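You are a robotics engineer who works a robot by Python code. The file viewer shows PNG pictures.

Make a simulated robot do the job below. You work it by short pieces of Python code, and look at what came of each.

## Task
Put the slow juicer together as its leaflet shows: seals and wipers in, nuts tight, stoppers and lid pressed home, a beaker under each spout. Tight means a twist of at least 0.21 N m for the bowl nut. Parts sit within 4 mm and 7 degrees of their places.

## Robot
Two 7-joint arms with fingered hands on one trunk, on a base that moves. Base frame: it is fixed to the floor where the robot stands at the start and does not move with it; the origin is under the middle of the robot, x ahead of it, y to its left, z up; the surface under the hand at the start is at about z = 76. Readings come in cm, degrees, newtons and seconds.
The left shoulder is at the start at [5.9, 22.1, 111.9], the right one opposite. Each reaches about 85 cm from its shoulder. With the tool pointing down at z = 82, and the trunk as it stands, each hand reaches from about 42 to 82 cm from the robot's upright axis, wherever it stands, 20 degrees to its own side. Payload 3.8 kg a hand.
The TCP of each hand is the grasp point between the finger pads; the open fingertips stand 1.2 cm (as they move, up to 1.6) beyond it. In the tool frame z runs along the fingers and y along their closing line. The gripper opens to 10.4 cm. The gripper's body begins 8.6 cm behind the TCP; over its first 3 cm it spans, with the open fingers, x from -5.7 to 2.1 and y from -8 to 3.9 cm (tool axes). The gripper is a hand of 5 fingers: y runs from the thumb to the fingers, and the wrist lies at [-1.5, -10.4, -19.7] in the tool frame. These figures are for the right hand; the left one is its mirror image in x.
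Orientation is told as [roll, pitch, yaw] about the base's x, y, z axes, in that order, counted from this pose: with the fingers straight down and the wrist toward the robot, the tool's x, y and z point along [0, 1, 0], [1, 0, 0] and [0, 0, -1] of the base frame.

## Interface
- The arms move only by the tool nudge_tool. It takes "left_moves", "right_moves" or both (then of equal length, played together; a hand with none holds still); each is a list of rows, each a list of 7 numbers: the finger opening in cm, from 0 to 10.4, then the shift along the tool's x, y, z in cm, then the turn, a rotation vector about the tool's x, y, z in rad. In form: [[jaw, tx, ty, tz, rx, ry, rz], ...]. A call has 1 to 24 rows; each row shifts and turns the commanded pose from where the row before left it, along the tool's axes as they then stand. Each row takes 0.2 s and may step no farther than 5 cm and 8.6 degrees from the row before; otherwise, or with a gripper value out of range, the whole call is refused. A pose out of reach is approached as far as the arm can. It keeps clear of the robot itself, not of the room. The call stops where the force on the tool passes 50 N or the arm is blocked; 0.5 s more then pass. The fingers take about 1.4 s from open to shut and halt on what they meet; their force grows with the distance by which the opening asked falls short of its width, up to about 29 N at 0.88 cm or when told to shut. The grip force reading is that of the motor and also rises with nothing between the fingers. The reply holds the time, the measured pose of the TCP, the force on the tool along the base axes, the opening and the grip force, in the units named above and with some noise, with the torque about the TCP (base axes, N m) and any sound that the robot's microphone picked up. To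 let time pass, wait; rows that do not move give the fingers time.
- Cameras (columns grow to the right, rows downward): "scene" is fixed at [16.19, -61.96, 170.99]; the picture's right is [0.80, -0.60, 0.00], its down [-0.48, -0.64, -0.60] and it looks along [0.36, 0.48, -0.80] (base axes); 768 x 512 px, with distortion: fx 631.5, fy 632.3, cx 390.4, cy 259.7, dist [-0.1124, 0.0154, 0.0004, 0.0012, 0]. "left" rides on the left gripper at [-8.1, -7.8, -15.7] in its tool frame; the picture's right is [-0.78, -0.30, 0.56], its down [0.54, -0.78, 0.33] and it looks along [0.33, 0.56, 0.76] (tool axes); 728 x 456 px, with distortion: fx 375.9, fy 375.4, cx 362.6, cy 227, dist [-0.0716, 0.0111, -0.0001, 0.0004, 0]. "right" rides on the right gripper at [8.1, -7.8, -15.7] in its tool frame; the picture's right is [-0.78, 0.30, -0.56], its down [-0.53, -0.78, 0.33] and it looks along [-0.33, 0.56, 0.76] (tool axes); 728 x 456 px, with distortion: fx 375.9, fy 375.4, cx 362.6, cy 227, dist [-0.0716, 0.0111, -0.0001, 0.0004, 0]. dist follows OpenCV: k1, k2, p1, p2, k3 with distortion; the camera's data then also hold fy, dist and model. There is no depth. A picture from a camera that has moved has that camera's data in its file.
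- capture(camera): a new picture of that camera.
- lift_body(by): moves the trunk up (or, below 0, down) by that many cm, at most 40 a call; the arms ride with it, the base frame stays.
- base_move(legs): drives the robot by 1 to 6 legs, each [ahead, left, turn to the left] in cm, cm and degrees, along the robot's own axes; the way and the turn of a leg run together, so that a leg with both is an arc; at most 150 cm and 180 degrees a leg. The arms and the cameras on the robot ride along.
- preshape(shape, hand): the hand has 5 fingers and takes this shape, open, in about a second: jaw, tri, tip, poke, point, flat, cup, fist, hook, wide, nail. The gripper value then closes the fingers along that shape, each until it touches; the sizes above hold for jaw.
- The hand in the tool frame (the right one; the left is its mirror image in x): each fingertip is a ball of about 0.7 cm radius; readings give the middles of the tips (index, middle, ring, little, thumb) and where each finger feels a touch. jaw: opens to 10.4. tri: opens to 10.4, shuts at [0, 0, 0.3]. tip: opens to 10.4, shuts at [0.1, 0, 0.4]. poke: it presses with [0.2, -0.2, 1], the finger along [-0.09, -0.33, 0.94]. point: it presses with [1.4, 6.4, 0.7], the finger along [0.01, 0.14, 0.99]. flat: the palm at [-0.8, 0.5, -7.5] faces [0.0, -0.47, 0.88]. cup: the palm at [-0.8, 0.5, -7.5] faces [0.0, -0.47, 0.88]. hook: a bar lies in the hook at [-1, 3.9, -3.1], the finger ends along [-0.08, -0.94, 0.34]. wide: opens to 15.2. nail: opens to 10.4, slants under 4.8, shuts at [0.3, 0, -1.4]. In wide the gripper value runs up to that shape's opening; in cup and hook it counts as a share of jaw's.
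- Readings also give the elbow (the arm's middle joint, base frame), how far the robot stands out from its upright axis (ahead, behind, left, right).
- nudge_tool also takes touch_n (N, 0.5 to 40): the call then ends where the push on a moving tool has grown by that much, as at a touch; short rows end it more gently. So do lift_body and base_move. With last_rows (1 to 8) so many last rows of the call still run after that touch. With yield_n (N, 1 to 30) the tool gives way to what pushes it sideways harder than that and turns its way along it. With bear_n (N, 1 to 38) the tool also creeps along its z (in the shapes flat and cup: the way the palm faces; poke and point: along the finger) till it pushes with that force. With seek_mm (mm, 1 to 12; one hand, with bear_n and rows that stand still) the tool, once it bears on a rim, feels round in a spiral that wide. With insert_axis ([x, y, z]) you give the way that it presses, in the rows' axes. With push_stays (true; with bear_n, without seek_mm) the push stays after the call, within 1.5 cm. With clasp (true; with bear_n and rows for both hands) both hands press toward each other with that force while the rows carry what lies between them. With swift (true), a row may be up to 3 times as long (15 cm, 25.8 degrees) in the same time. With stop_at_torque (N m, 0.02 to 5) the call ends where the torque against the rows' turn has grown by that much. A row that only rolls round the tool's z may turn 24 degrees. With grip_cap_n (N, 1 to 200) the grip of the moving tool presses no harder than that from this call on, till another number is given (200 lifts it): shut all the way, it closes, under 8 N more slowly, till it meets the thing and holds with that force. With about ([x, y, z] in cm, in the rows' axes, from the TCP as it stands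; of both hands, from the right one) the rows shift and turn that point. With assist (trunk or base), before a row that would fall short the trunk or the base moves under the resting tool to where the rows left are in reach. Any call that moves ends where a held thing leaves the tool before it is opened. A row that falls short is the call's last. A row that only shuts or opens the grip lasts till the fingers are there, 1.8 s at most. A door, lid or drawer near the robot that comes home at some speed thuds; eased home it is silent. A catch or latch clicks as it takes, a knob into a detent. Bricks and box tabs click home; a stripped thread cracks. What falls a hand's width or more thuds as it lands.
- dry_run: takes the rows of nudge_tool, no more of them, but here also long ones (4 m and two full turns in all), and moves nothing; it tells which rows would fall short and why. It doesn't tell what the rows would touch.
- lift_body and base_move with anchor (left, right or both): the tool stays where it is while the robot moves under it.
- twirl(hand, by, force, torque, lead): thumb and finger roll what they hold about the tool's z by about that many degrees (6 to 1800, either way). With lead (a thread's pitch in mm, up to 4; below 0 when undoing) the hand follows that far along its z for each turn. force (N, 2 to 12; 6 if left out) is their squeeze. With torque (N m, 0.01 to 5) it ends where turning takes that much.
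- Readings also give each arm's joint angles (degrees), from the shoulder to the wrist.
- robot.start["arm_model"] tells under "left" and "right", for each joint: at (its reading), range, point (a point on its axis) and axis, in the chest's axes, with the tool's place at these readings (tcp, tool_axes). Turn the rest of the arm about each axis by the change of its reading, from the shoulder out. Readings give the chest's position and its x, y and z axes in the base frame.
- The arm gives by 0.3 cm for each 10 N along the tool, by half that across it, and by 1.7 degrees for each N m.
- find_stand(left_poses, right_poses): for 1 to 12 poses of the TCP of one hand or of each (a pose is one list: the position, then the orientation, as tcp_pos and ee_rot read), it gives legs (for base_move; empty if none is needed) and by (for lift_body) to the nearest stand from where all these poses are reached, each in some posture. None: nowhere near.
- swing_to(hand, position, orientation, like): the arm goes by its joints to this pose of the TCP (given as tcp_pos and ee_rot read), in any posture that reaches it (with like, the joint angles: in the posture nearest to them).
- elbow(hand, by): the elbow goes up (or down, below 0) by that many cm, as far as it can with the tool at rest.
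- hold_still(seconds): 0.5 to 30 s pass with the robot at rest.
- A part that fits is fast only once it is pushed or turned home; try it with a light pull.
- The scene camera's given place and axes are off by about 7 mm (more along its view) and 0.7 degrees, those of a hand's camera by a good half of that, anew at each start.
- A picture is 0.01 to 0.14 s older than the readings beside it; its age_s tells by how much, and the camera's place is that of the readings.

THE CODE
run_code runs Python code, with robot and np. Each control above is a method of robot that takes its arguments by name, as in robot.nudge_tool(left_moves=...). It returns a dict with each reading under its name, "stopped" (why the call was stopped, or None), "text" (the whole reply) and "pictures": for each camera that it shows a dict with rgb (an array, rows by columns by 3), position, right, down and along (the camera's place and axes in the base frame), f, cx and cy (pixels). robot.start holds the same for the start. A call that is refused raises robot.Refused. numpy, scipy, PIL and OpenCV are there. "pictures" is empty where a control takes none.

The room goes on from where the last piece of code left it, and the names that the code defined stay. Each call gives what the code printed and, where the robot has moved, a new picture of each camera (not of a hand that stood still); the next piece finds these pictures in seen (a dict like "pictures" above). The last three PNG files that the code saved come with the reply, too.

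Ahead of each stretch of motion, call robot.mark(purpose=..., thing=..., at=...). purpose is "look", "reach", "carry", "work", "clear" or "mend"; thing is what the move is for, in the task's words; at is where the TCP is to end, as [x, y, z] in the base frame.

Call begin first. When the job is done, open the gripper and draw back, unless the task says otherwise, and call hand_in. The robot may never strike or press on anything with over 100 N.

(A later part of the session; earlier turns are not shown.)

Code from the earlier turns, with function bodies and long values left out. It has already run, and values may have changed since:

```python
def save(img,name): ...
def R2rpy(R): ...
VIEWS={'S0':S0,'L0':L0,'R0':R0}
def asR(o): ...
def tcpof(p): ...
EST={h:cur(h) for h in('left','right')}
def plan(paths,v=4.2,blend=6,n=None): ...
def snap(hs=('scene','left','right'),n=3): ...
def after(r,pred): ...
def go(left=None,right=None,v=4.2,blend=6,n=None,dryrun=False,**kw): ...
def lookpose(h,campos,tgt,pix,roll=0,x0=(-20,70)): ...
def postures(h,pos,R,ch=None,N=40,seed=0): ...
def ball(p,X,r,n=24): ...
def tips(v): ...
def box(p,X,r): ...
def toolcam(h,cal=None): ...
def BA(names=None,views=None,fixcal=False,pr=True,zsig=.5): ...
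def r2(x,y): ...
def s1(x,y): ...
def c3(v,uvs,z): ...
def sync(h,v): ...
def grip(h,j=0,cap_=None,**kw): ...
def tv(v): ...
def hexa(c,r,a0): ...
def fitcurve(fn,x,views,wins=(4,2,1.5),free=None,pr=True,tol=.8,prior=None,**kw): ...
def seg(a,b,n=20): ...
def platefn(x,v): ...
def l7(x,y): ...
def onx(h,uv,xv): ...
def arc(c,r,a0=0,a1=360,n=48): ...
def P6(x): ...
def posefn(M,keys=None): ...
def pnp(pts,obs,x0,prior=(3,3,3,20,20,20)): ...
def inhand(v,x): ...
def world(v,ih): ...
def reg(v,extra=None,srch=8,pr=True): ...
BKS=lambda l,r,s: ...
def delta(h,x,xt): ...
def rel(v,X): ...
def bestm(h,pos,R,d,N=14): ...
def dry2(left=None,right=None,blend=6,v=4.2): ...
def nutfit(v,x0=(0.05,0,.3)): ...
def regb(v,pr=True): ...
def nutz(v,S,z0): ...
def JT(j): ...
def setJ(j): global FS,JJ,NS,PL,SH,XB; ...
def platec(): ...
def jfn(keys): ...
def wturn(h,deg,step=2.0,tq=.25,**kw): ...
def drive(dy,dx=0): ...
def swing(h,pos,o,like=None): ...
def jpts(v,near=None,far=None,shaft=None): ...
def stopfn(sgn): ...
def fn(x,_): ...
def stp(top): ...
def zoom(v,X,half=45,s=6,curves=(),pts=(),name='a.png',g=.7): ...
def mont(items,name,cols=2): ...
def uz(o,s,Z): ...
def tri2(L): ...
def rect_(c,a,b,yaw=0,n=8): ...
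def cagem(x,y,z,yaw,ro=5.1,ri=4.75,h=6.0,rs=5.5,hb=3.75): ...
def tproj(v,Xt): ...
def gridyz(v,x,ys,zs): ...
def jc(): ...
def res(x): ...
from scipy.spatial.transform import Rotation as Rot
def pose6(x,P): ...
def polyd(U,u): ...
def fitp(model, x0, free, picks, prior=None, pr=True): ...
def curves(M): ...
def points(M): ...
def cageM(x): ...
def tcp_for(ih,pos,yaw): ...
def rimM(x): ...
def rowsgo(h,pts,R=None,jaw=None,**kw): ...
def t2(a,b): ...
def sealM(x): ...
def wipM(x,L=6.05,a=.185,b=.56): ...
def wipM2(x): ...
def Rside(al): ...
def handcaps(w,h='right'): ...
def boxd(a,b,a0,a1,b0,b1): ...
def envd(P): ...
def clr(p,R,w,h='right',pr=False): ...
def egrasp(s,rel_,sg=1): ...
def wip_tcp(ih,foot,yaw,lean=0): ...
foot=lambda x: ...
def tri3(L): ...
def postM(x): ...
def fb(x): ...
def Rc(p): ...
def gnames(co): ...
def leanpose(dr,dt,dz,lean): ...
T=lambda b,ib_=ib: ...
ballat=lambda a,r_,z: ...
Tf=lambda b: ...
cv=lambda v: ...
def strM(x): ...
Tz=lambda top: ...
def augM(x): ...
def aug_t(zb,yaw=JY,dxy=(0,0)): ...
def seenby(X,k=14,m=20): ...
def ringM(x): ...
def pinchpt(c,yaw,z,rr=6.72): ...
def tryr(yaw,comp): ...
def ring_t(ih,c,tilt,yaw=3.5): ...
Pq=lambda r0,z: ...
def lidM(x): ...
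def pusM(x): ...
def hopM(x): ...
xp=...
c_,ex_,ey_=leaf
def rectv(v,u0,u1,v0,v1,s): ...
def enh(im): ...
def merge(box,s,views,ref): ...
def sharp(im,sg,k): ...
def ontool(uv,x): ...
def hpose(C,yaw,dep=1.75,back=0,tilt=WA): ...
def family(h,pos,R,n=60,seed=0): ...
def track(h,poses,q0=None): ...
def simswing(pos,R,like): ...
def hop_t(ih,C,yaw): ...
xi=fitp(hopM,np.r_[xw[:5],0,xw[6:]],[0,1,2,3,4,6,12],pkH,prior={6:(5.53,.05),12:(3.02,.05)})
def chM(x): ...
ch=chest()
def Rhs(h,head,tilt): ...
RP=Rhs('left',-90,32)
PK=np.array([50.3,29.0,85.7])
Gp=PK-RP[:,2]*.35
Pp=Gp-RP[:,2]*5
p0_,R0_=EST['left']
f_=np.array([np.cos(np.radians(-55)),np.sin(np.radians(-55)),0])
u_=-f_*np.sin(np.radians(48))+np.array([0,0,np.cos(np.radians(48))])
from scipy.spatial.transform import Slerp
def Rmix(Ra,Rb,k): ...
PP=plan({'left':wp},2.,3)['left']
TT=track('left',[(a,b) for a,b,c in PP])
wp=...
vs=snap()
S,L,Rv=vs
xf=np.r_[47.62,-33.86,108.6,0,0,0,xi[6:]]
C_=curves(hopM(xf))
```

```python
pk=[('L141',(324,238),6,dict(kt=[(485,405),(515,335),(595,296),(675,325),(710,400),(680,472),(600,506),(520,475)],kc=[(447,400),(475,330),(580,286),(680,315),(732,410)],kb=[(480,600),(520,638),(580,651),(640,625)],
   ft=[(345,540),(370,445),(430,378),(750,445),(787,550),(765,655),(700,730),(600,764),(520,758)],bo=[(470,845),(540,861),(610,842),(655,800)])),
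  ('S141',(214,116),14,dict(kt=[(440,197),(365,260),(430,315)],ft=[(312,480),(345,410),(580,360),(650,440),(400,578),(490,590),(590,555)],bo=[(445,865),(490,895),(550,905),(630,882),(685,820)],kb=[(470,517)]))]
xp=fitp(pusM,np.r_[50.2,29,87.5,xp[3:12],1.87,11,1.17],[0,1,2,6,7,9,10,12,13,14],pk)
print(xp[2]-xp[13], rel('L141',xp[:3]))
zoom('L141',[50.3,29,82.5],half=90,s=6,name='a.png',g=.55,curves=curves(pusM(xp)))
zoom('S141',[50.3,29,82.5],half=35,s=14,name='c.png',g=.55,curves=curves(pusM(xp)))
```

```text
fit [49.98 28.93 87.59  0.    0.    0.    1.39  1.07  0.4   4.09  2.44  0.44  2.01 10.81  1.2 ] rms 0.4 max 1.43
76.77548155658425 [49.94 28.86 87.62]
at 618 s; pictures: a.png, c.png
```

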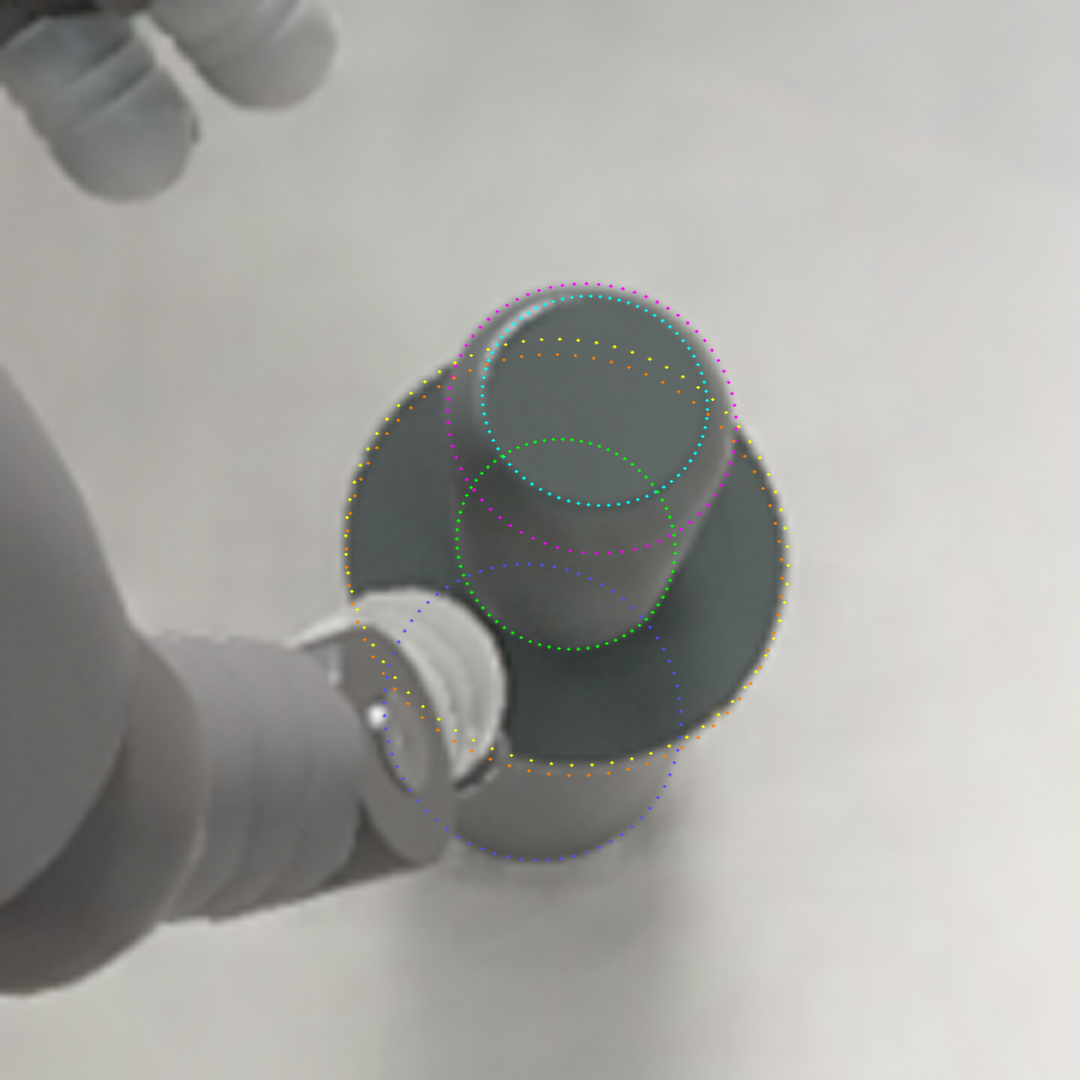

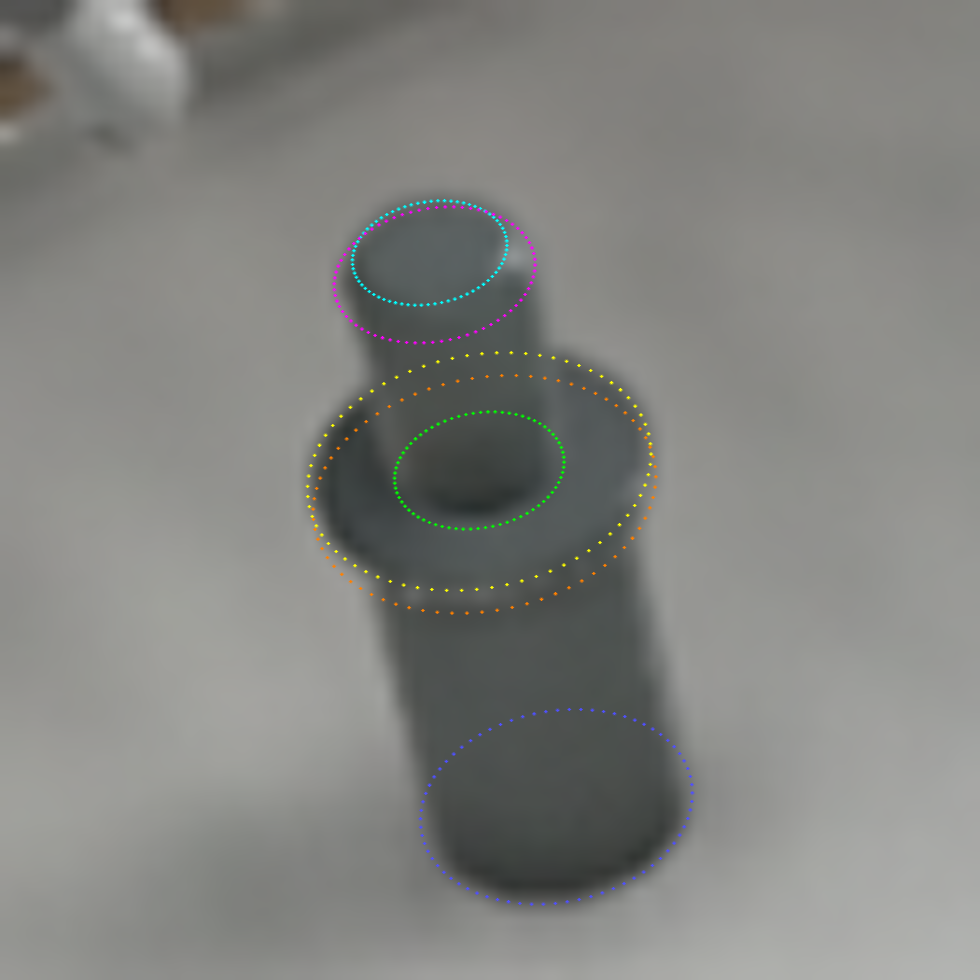

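```python
PK=np.array([49.94-.07,28.86,85.85]); Gp=PK-RP[:,2]*.35
robot.mark(purpose='reach',thing='pusher',at=[float(v) for v in Gp])
rowsgo('left',[(Gp-RP[:,2]*d,RP,4.4) for d in (3.8,2.3,1.0,.3,0)])
r=grip('left',0,11); print(r.get('left_touch'))
robot.mark(purpose='carry',thing='pusher',at=[47.6,-33.7,109.3])
r=rowsgo('left',[Gp+[0,0,d] for d in (.5,1.6,3.2)]); print(r.get('left_touch'),r['left_fingertips'])
vs=snap(('scene','left'),n=1); S,L=vs
xe=xp.copy(); xe[2]+=3.2; xe[12]=1.9
print(zoom(L,xe[:3]+[0,0,-4],half=90,s=6,name='a.png',g=.55,curves=curves(pusM(xe))))
print(zoom(S,xe[:3]+[0,0,-5],half=35,s=14,name='c.png',g=.55,curves=curves(pusM(xe))))
```

```text
left tcp [49.82, 29.0, 86.22] [-32.0, 0.3, -0.1] F [-0.8, 0.1, 0.4] T [0.01, 0.0, 0.0] open 4.37 grip 0.0 q [47.0, 89.4, -56.9, 98.4, 123.1, -32.9, -3.8] est [49.87 29.04 86.16] [-32.     0.07  -0.02]
  > left joints allow a turn about the tool's z of: [110.0, -180.0]
  > stops so far: 1
left tcp [49.84, 29.03, 86.22] [-32.0, 0.2, -0.1] F [-0.1, 0.1, 0.5] T [0.03, -0.01, 0.03] open 1.79 grip 7.7 q [47.0, 89.4, -56.9, 98.4, 123.0, -32.9, -3.8] est [49.87 29.05 86.17] [-32.     0.1   -0.04]
  > left_mean force: [0.06, -0.21, 0.06]
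  > left_touch: [[-0.6, 1.05, 0.31], [0.78, 1.09, 0.49], -, -, [0.06, -1.47, 0.21]]
  > right_mean force: [-0.09, 0.02, 0.12]
  > left joints allow a turn about the tool's z of: [110.0, -180.0]
  > stops so far: 1
[[-0.93, 1.41, 0.39], [0.89, 1.6, 0.47], [2.48, -0.75, -5.98], [3.61, -0.7, -6.51], [0.02, -2.02, 0.3]]
[[-0.6, 1.05, 0.31], [0.78, 1.09, 0.49], None, None, [0.06, -1.47, 0.21]]
left tcp [49.84, 28.94, 89.44] [-32.0, 0.2, -0.1] F [0.3, 0.2, -0.4] T [-0.03, 0.0, -0.01] open 1.92 grip 7.5 q [48.6, 91.8, -54.6, 100.6, 121.8, -35.9, 0.0] est [49.85 29.02 89.36] [-31.98   0.13  -0.04]
  > left_touch: [[-0.6, 0.92, 0.15], [0.77, 1.07, 0.51], -, -, [0.06, -1.53, 0.18]]
  > left joints allow a turn about the tool's z of: [110.0, -180.0]
  > stops so far: 1
[[-0.6, 0.92, 0.15], [0.77, 1.07, 0.51], None, None, [0.06, -1.53, 0.18]] [[-0.81, 1.4, 0.41], [0.95, 1.55, 0.41], [2.47, -0.51, -6.52], [3.71, -0.51, -6.98], [0.02, -2.02, 0.3]]
views ['S142', 'L142']
(280, 220)
(210, 105)
at 622 s; pictures: scene, left, a.png, c.png
```

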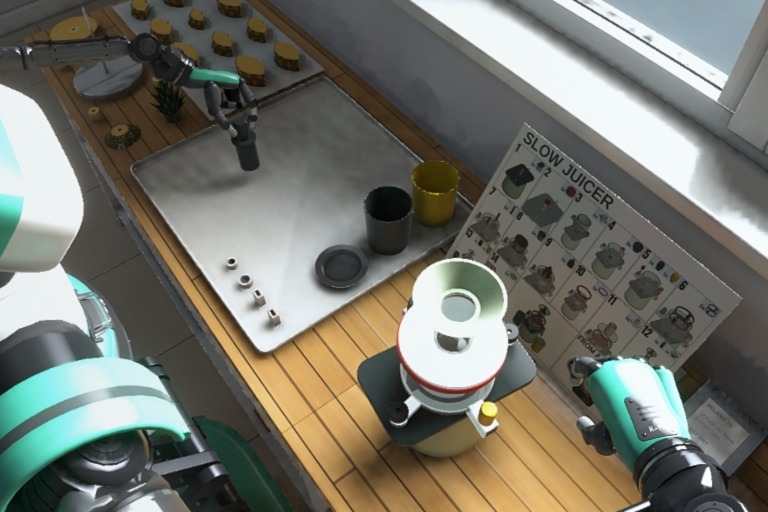

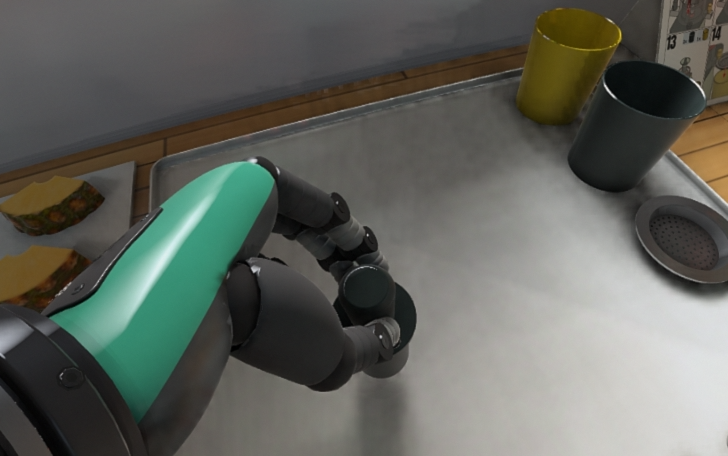

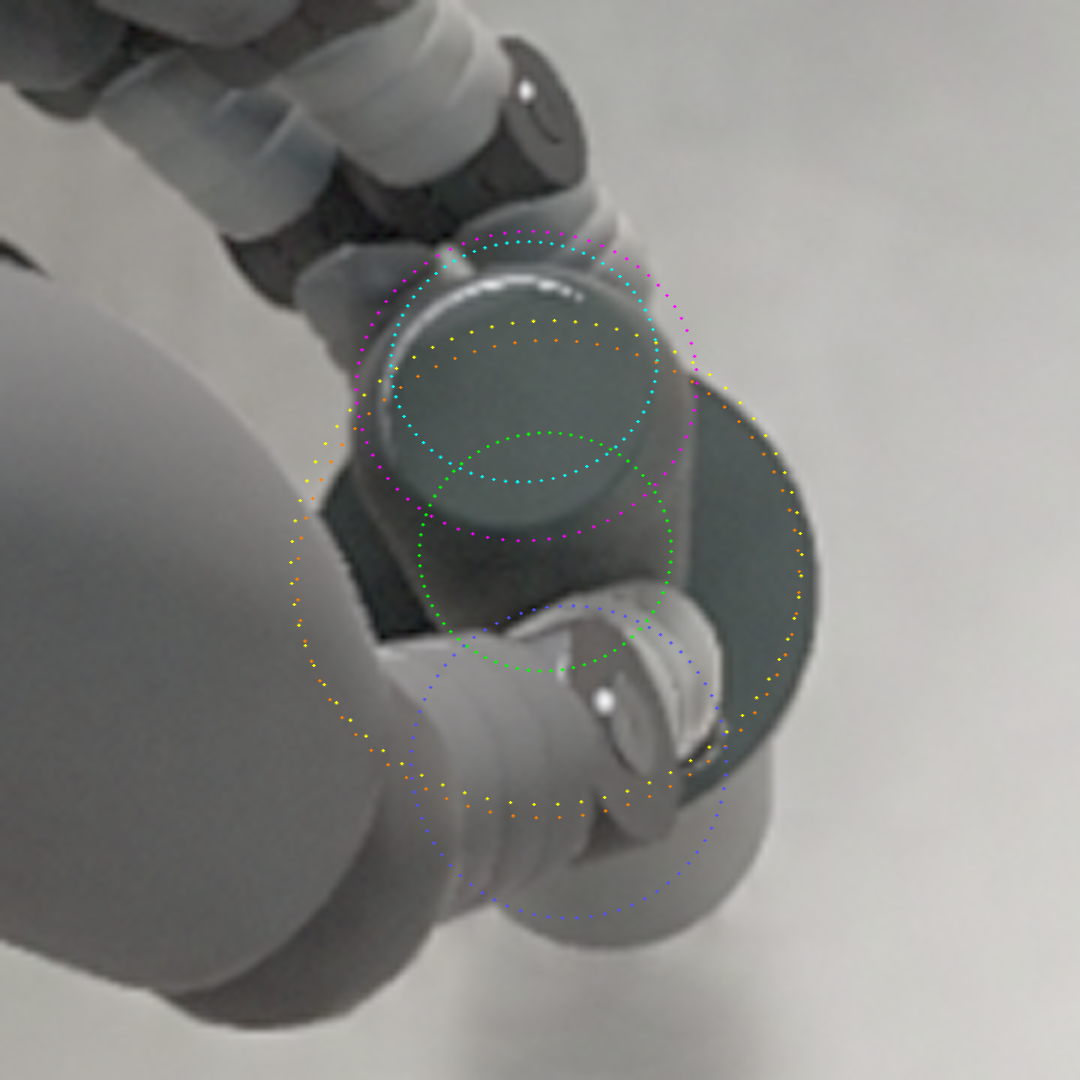

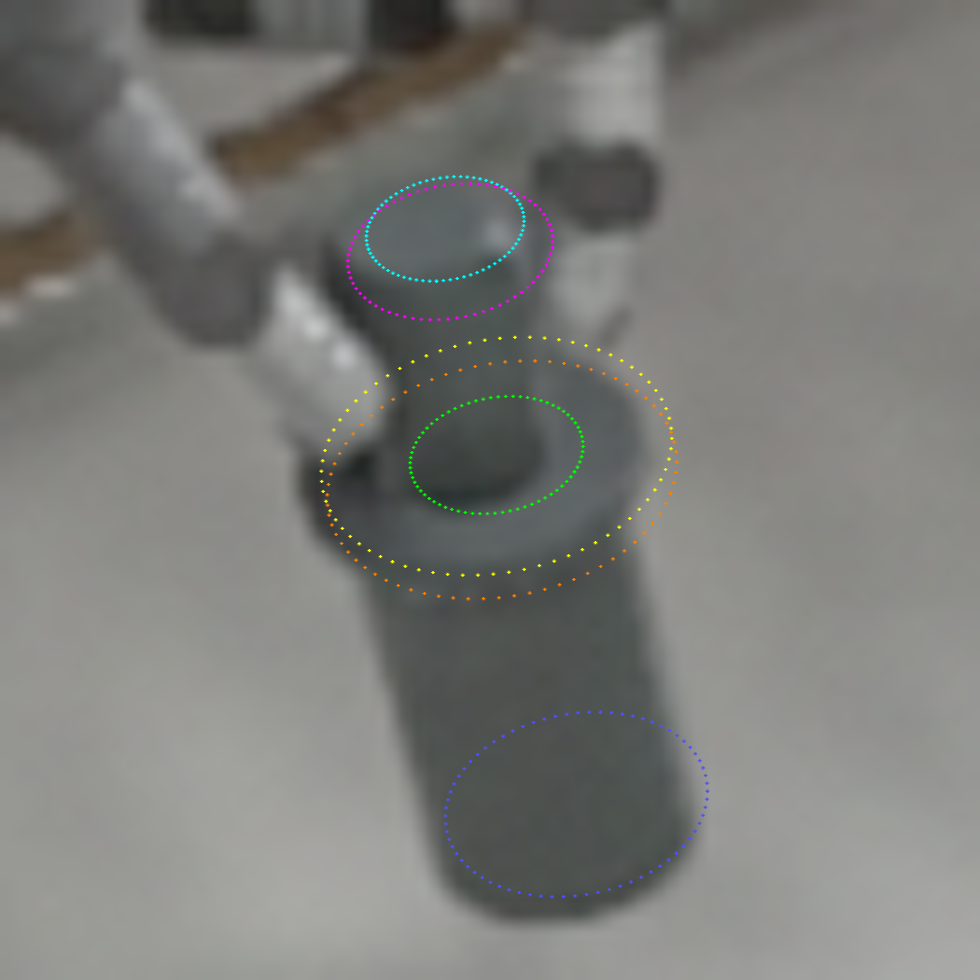

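```python
pk=[('L142',(280,220),6,dict(kt=[(385,410),(420,325),(515,281),(610,312),(650,400),(610,492),(515,527),(425,495)],ft=[(700,378),(770,440),(812,530),(818,620),(790,710),(740,770),(690,803),(325,510)],bo=[(505,910),(560,940),(620,947),(690,922),(750,868),(772,800)])),
  ('S142',(210,105),14,dict(ft=[(300,490),(640,430),(480,575)],bo=[(445,880),(490,915),(550,923),(630,900),(693,845)]))]
xe[12]=2.0; xq=fitp(pusM,xe,[0,1,2,3,4],pk,prior={2:(xe[2],.1)})
ihp=inhand('L142',xq[:6]); print(ihp[0].round(2),ihp[1][:,2].round(3))
def lev_t(ih,C,R0):
    a=R0@ih[1][:,2]; k=np.cross(a,[0,0,1.]); R=Rot.from_rotvec(k/np.linalg.norm(k)*np.arcsin(np.linalg.norm(k))).as_matrix()@R0
    return np.array(C,float)-R@ih[0],R
PH,RH=lev_t(ihp,[47.65,-33.85,120.7],RP); print(PH,R2rpy(RH))
w2=[(np.array([50.5,26,95]),RP),(np.array([53,4,110.]),RH),(np.array([50,-21,119.8]),RH),(PH,RH)]
dry2(left=w2,v=3.4); dry2(left=w2+[(PH+[0,0,-10],RH)])
PP=plan({'left':w2+[(PH+[0,0,-10],RH)]},2.,6)['left']; TT=track('left',[(a,b) for a,b,c in PP]); print([t[0].round(0).astype(int).tolist() for t in TT[::5]],TT[-1][0].round())
```

```text
fit [49.62 29.09 90.82 -2.84 -0.02  0.    1.39  1.07  0.4   4.09  2.44  0.44  2.   10.81  1.2 ] rms 0.24 max 0.61
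[-0.7  -0.19 -1.32] [-0.49 -0.   -0.87]
[ 47.83 -33.88 119.2 ] [-29.08   0.18   0.  ]
24 ['every row is in reach']
22 ['every row is in reach']
[[49, 91, -54, 101, 120, -36, 2], [55, 89, -47, 109, 104, -45, 25], [64, 76, -43, 115, 87, -59, 46], [77, 60, -45, 114, 77, -73, 59], [87, 44, -50, 111, 71, -83, 70], [96, 28, -55, 105, 66, -88, 79], [103, 12, -58, 93, 63, -90, 84], [108, -4, -62, 80, 60, -88, 88], [104, -7, -68, 80, 55, -83, 93]] [100.  -6. -71.  83.  52. -81.  96.]
at 622 s; pictures: scene
```

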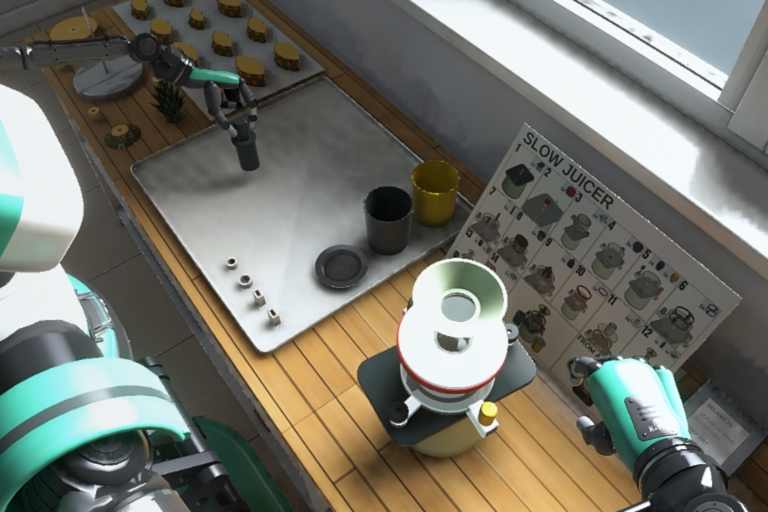

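```python
r=go(left=w2,v=3.4); print(r.get('left_touch'))
vs=snap(n=2); S,L,Rv=vs
xw=np.r_[world(L,ihp),xq[6:]]; print(xw.round(2))
HM=hopM(xf); C_=[pusM(xw)[k] for k in('kt','ft','bo')]+[HM['to'],HM['hi']]
print(zoom(L,xw[:3]+[0,0,-8],half=110,s=5,name='a.png',curves=C_,g=.6))
print(zoom(Rv,xw[:3]+[0,0,-10],half=90,s=6,name='b.png',curves=C_))
print(zoom(S,xw[:3]+[0,0,-8],half=70,s=7,name='c.png',curves=C_))
```

```text
left tcp [47.92, -34.06, 119.28] [-29.2, 0.2, 0.2] F [-0.4, -0.9, -0.2] T [0.02, 0.03, 0.01] open 1.82 grip 7.5 q [117.7, -7.1, -72.4, 72.6, 69.4, -79.7, 92.2] est [ 47.88 -33.94 119.22] [-29.11   0.19   0.07]
  > left_touch: [[-0.67, 0.96, 0.22], [0.81, 1.05, 0.46], -, -, [0.02, -1.5, 0.24]]
  > left joints allow a turn about the tool's z of: [120.0, -30.0]
  > stops so far: 1
[[-0.67, 0.96, 0.22], [0.81, 1.05, 0.46], None, None, [0.02, -1.5, 0.24]]
views ['S143', 'L143', 'R143']
[ 47.84 -34.   120.74  -0.03   0.04   0.17   1.39   1.07   0.4    4.09   2.44   0.44   2.    10.81   1.2 ]
(267, 226)
(185, 9)
(395, 205)
at 628 s; pictures: scene, left, a.png, b.png, c.png
```

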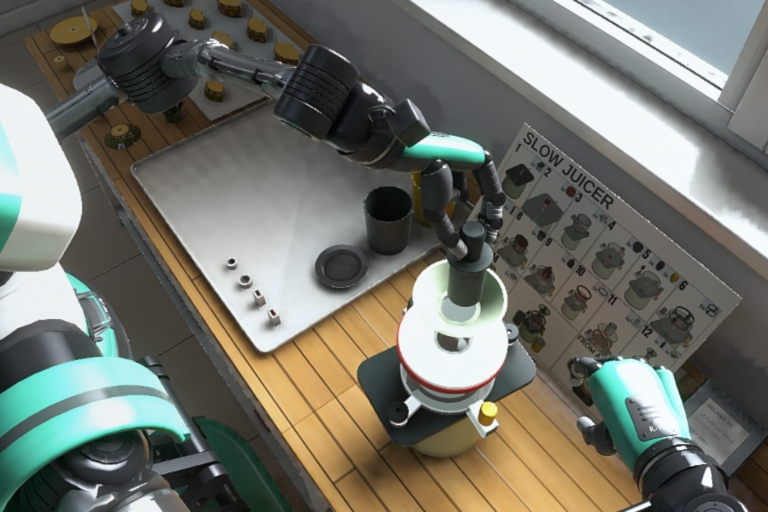

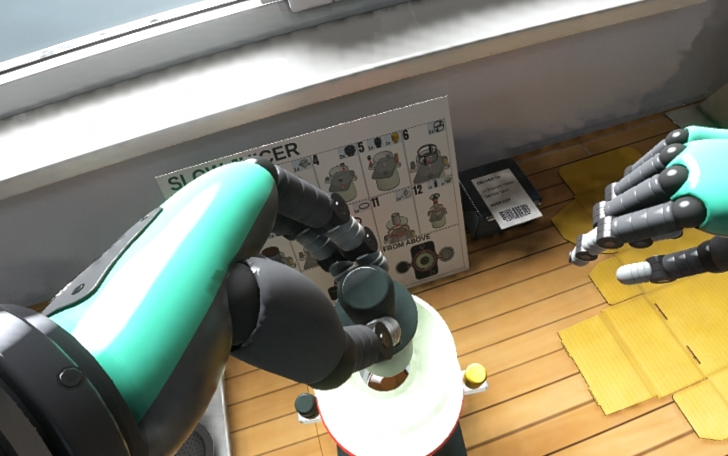

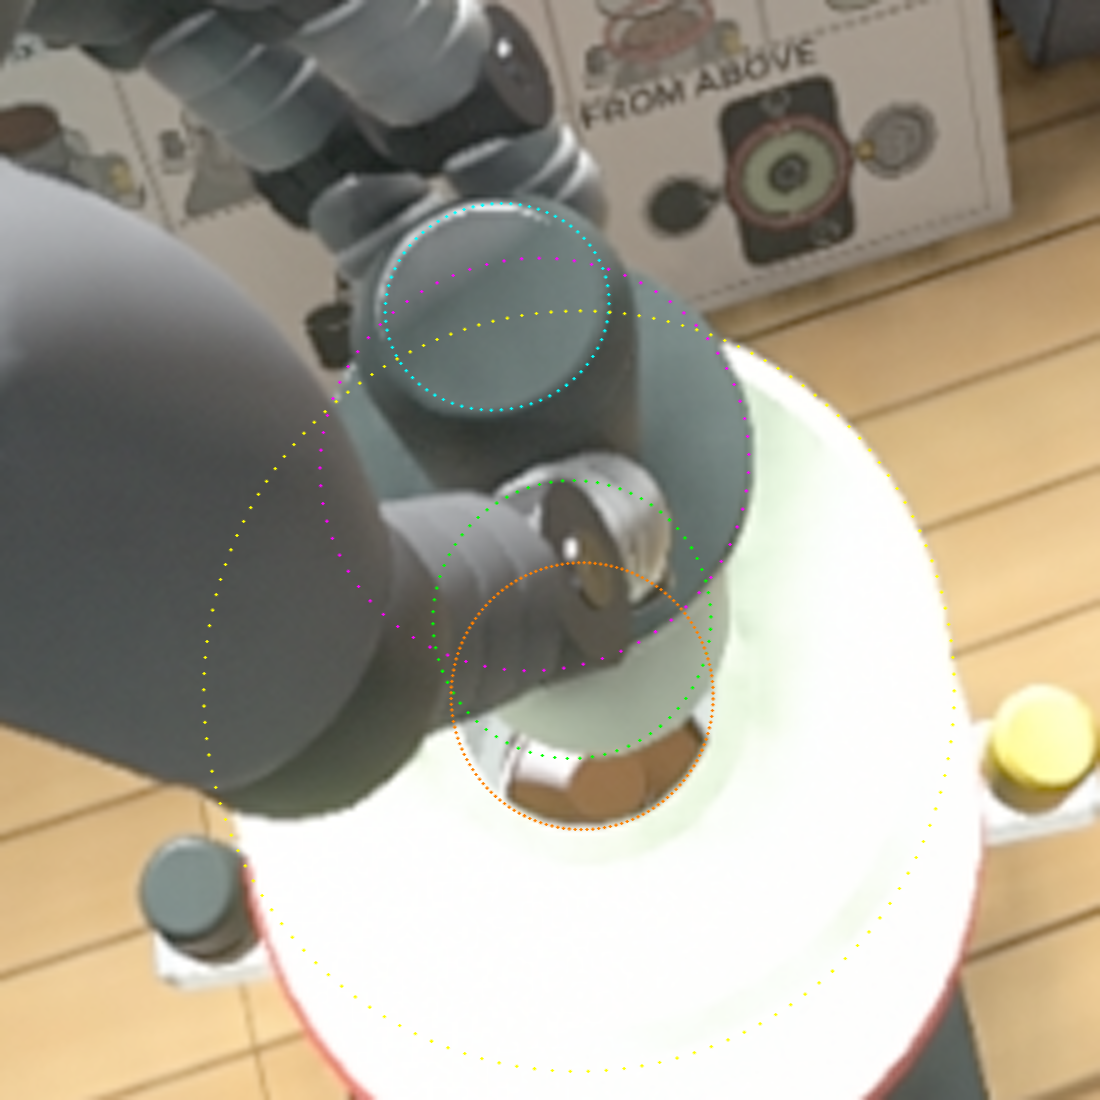

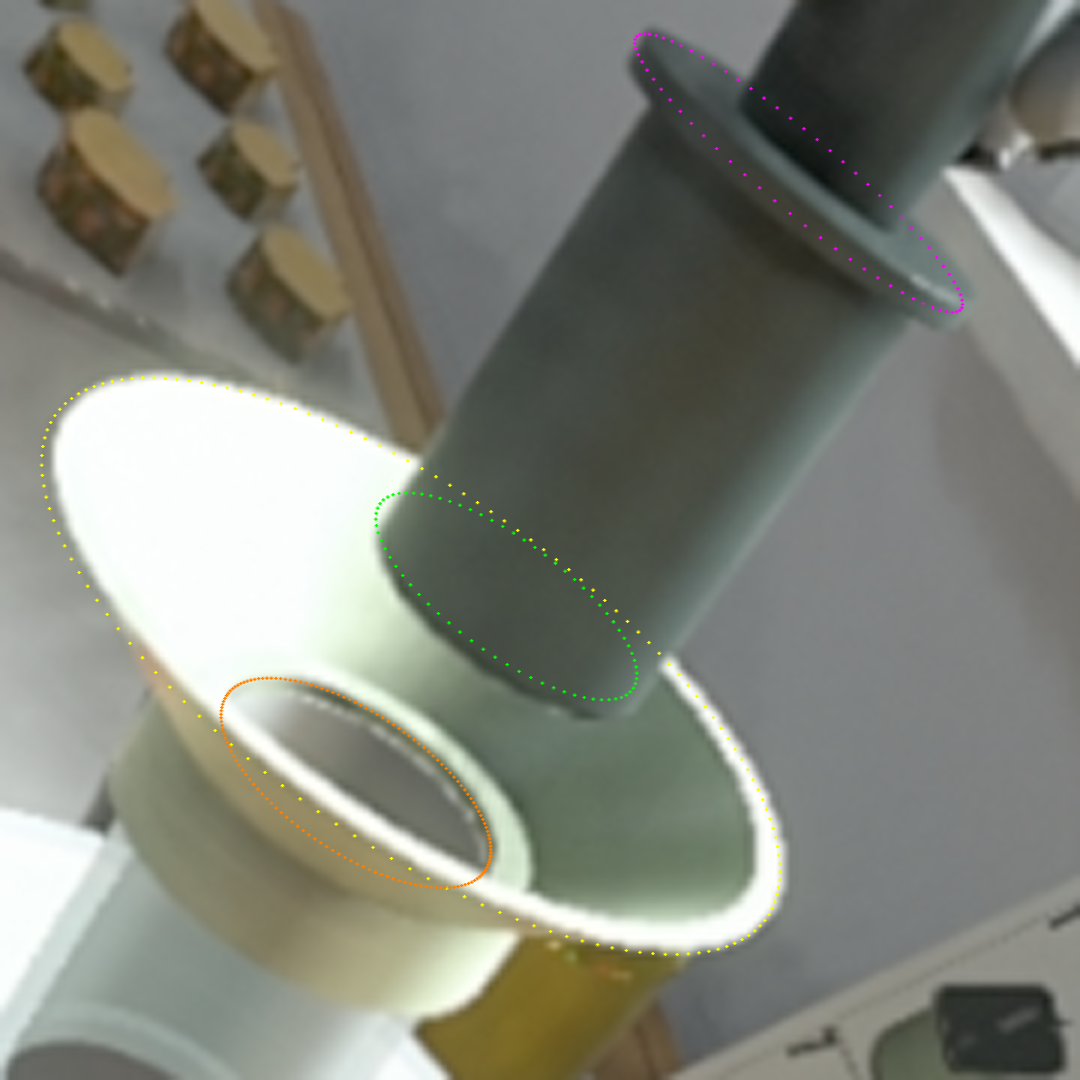

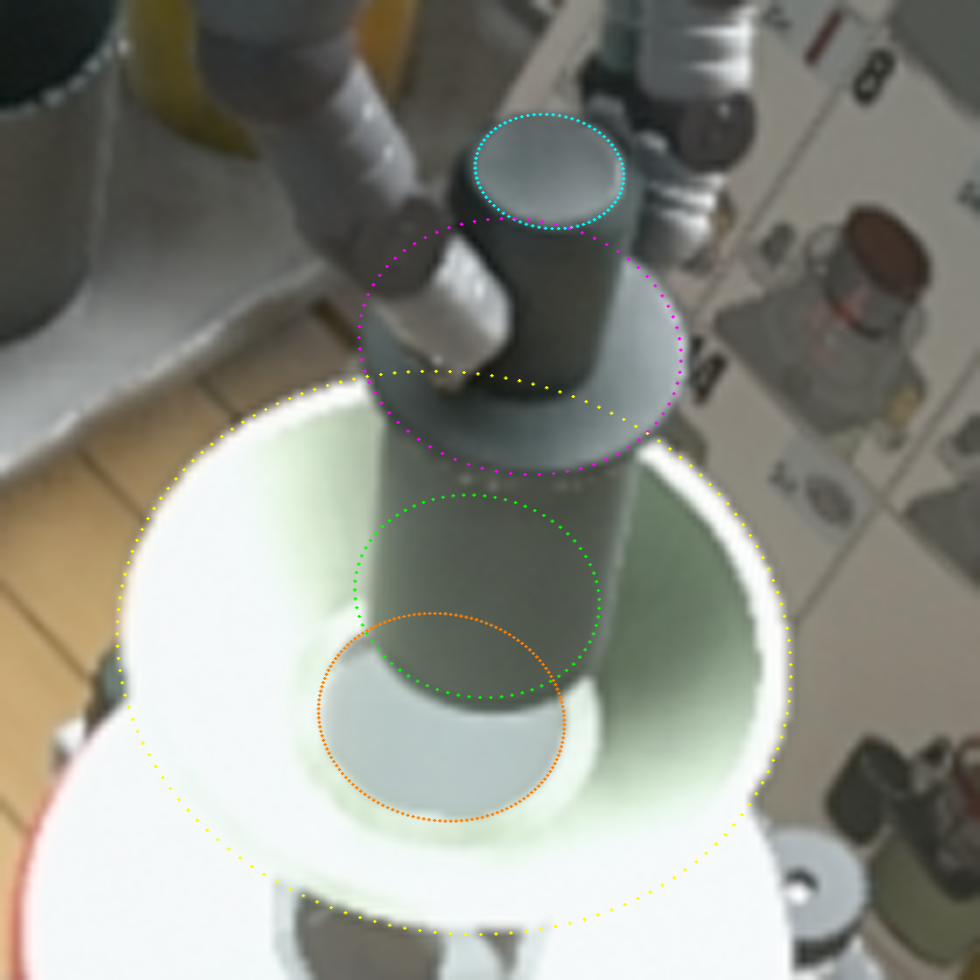

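```python
pkP=[('L143',(267,226),5,dict(kt=[(381,310),(410,243),(490,206),(575,232),(607,305),(570,385),(490,414),(415,385)],ft=[(640,275),(700,320),(742,385),(753,460),(735,545),(690,605),(640,640),(335,398)],bo=[(495,715),(540,745),(600,756),(670,730),(715,680),(730,620)])),
 ('R143',(185,9),6,dict(ft=[(645,31),(700,52),(970,300),(935,240),(760,152),(850,232),(920,285)],bo=[(379,545),(400,593),(460,648),(530,693),(590,716),(630,710)])),
 ('S143',(395,205),7,dict(kt=[(472,170),(545,113),(622,170),(550,226)],ft=[(362,335),(400,425),(530,474),(640,438),(686,350),(650,275)],bo=[(367,625),(400,680),(490,714),(560,698),(603,645)]))]
xq2=fitp(pusM,xw,[0,1,2,3,4,12,13],pkP)
pkHo=[('L143',(267,226),5,dict(to=[(730,340),(830,405),(905,500),(945,610),(957,700)],hi=[(470,765),(520,812),(590,826),(660,800),(705,745),(713,690)])),
 ('R143',(185,9),6,dict(to=[(52,450),(80,397),(160,373),(280,400),(410,460),(680,662),(750,760),(787,860),(760,928),(680,954),(560,937),(430,878),(300,790),(180,690),(90,570)])),
 ('S143',(395,205),7,dict(to=[(122,620),(165,490),(260,408),(355,375),(650,440),(740,525),(790,660),(770,770)],hi=[(322,710),(345,775),(440,820),(530,790),(567,720)]))]
xf2=fitp(hopM,xf,[0,1,2,3,4],pkHo)
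bo=pusM(xq2)['bo'].mean(0); hole=hopM(xf2)['hi'].mean(0); print(bo.round(2),hole.round(2),(hole-bo).round(2))
for a_,b_ in zip(pkP,pkHo):
    a=fitp(pusM,xq2,[0,1,2],[a_],prior={i:(xq2[i],.1) for i in range(3)},pr=False); b=fitp(hopM,xf2,[0,1,2],[b_],prior={i:(xf2[i],.1) for i in range(3)},pr=False); print(a_[0],(hopM(b)['hi'].mean(0)-pusM(a)['bo'].mean(0)).round(2))
```

```text
fit [ 47.77 -33.95 120.87  -1.68  -0.33   0.17   1.39   1.07   0.4    4.09   2.44   0.44   2.02  11.07   1.2 ] rms 0.46 max 2.14
fit [ 47.66 -33.87 108.66   0.3    0.31   0.     5.59   5.13   2.31   2.67   2.09   0.31   3.09   3.9 ] rms 0.43 max 1.05
[ 47.84 -34.28 109.8 ] [ 47.65 -33.86 106.36] [-0.19  0.41 -3.45]
L143 [-0.22  0.41 -3.39]
R143 [-0.18  0.43 -3.46]
S143 [-0.2   0.45 -3.47]
at 628 s; pictures: none, as the robot has not moved
```

```python
p0_,R0_=EST['left']; pv=tcpof(VIEWS['L143'])[0]
Rc_=Rot.from_euler('xyz',[1.8,0.33,0],degrees=True).as_matrix(); boe=bo+(p0_-pv)
p1=boe+Rc_@(p0_-boe)+[-.19,.43,0]; R1=Rc_@R0_
robot.mark(purpose='carry',thing='pusher',at=[float(v) for v in p1+[0,0,-10]])
r=rowsgo('left',[(p1+[0,0,-d],R1) for d in (.8,1.8,2.6,3.1,3.5,3.9,4.5,5.5,6.5,7.5,8.5,9.2,9.6,9.9,10.15)],touch_n=2.5); print(r.get('left_touch'), p1[2]-EST['left'][0][2])
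vs=snap(n=2); S,L,Rv=vs
xg=np.r_[47.65,-33.86,110.88,0,0,0,xq2[6:]]; C_=[pusM(xg)[k] for k in('kt','ft','bo')]+[hopM(xf2)['to']]
print(zoom(L,xg[:3]+[0,0,-4],half=130,s=4,name='a.png',curves=C_,g=.7))
print(zoom(Rv,xg[:3]+[0,0,-4],half=90,s=6,name='b.png',curves=C_))
print(zoom(S,xg[:3]+[0,0,-4],half=70,s=7,name='c.png',curves=C_))
```

```text
left tcp [47.81, -33.94, 109.3] [-27.3, 0.6, 0.2] F [0.4, -0.7, -0.2] T [-0.02, -0.01, 0.01] open 1.81 grip 9.9 q [120.1, -3.5, -89.8, 82.1, 73.2, -67.5, 102.7] est [ 47.82 -33.84 109.29] [-27.25   0.59   0.27]
  > left_touch: [[-0.6, 0.92, 0.31], [0.81, 0.92, 0.38], -, -, [0.04, -1.52, 0.24]]
  > left joints allow a turn about the tool's z of: [130.0, -50.0]
  > stops so far: 1
  > stopped in row 15 (left hand): the force on the tool changed by as much as was asked; the commanded pose now lies on the row's line, as far along as the tool got
[[-0.6, 0.92, 0.31], [0.81, 0.92, 0.38], None, None, [0.04, -1.52, 0.24]] 9.938514702304929
views ['S144', 'L144', 'R144']
(246, 183)
(158, 43)
(388, 233)
at 633 s; pictures: scene, left, a.png, b.png, c.png
```

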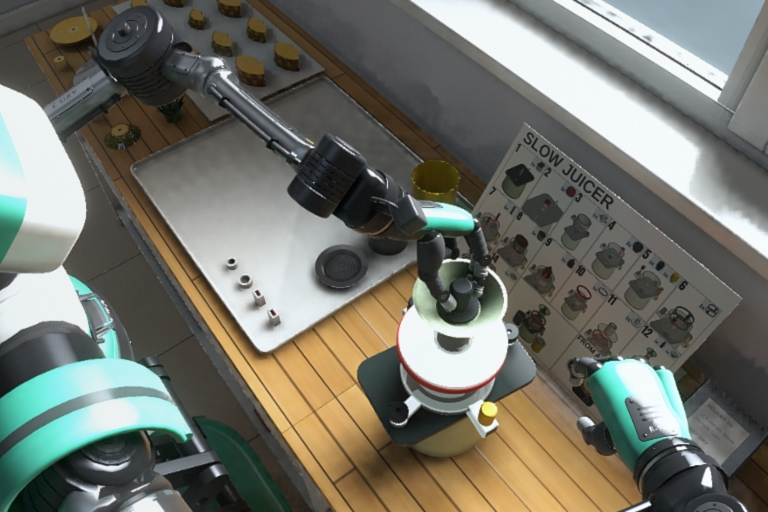

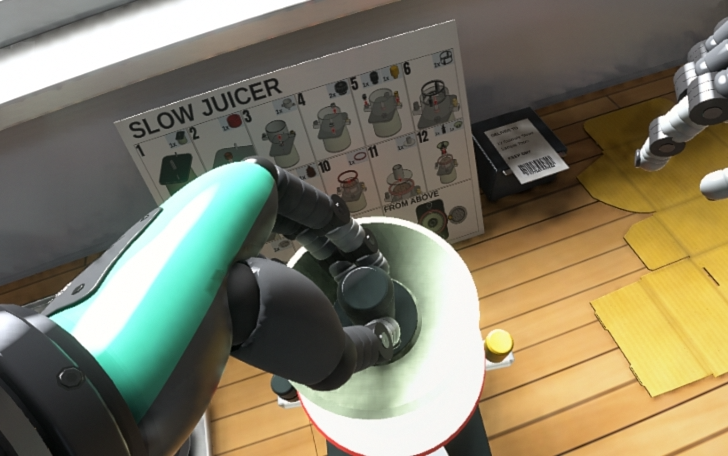

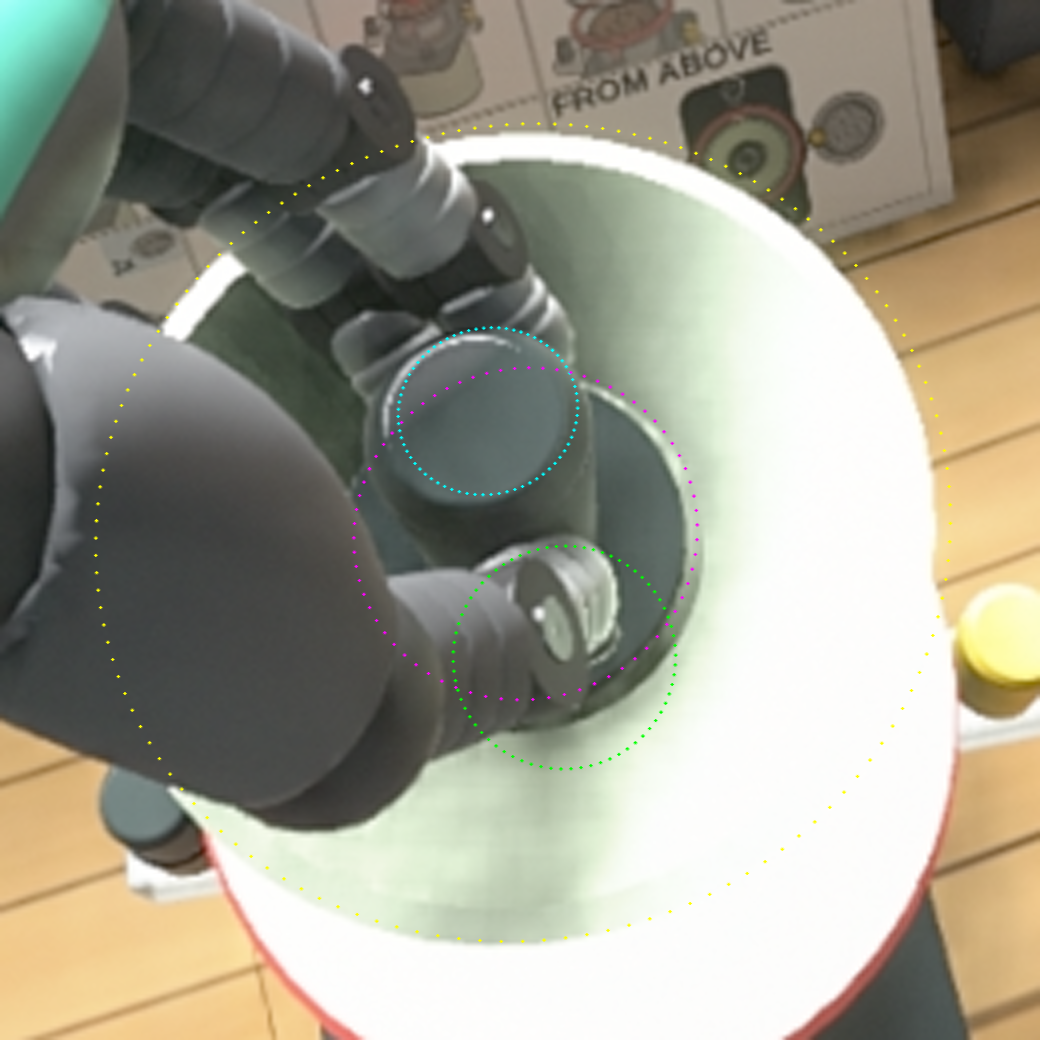

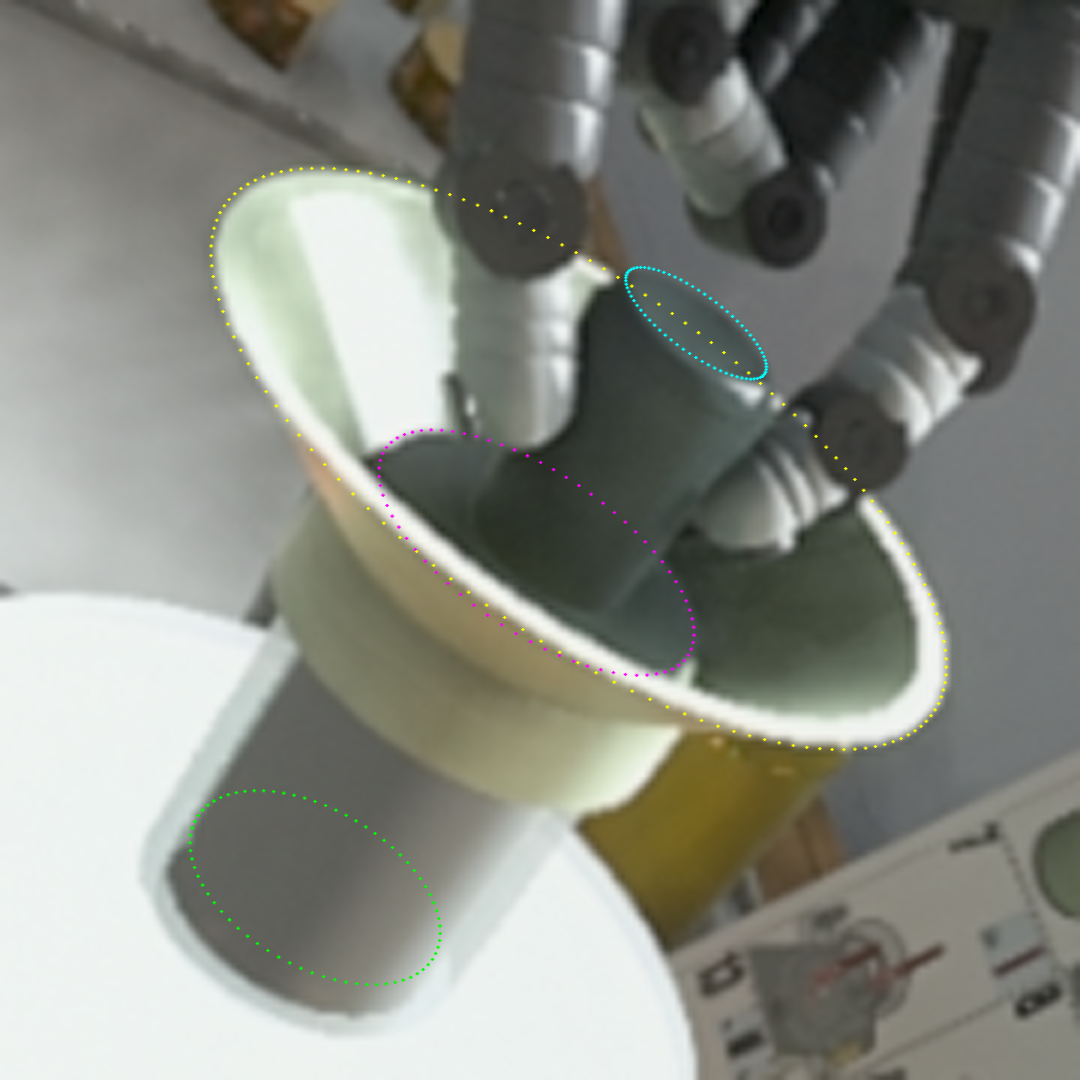

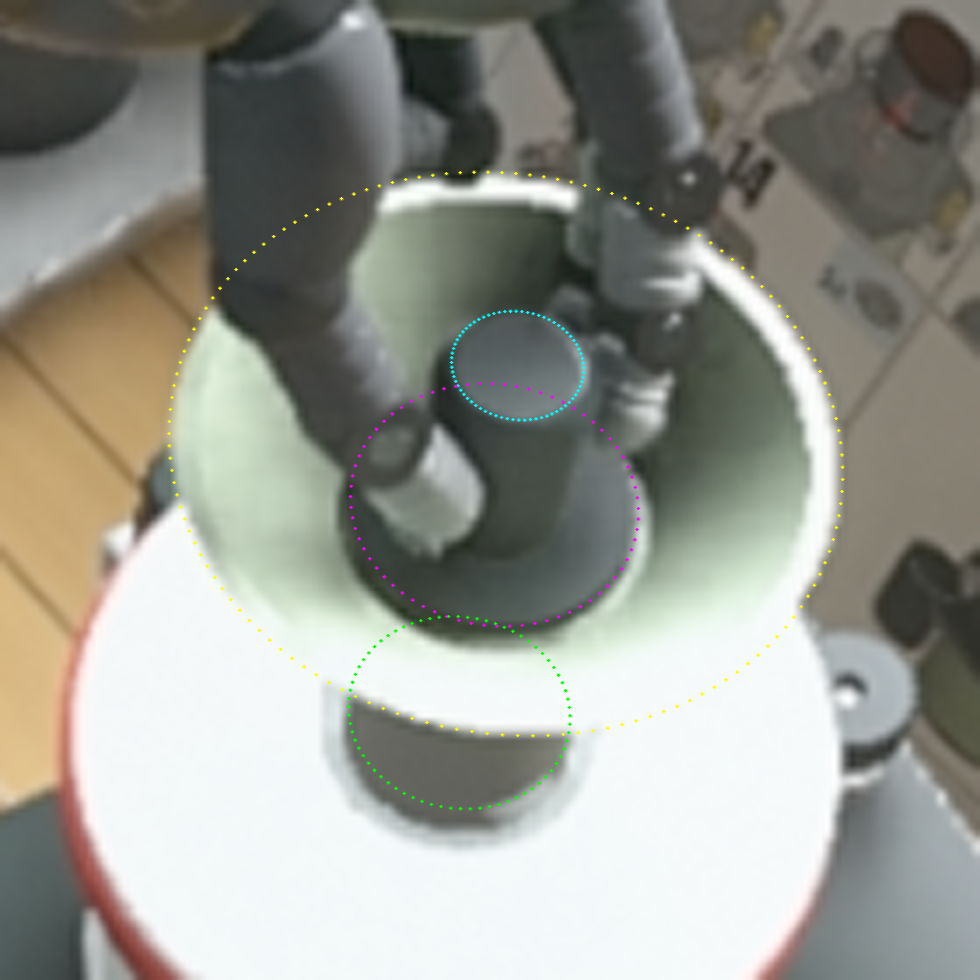

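```python
im=rectv('L143',-26,26,-14,22,20); save(enh(im),'a.png')
X_=c_+12*ex_+14*ey_; print(seenby(X_,20))
```

```text
[(32.6, 'R24', 280, 193, 57), (33.6, 'R29', 375, 418, 54), (34.3, 'R23', 385, 377, 52), (34.5, 'R22', 383, 378, 52), (36.0, 'R21', 371, 379, 54), (41.1, 'L5', 295, 202, 39), (41.4, 'L62', 403, 131, 45), (41.6, 'R46', 290, 105, 44), (41.8, 'L52', 449, 85, 44), (41.9, 'R74', 594, 425, 49), (42.0, 'R73', 595, 425, 49), (42.1, 'L99', 433, 204, 47), (42.2, 'L97', 439, 190, 52), (42.2, 'L98', 439, 189, 52), (42.5, 'L96', 429, 196, 53), (42.7, 'L51', 449, 98, 45), (42.9, 'L92', 429, 201, 54), (42.9, 'L93', 429, 201, 54), (43.0, 'R75', 581, 426, 50), (43.1, 'L87', 434, 210, 52)]
at 633 s; pictures: a.png
```

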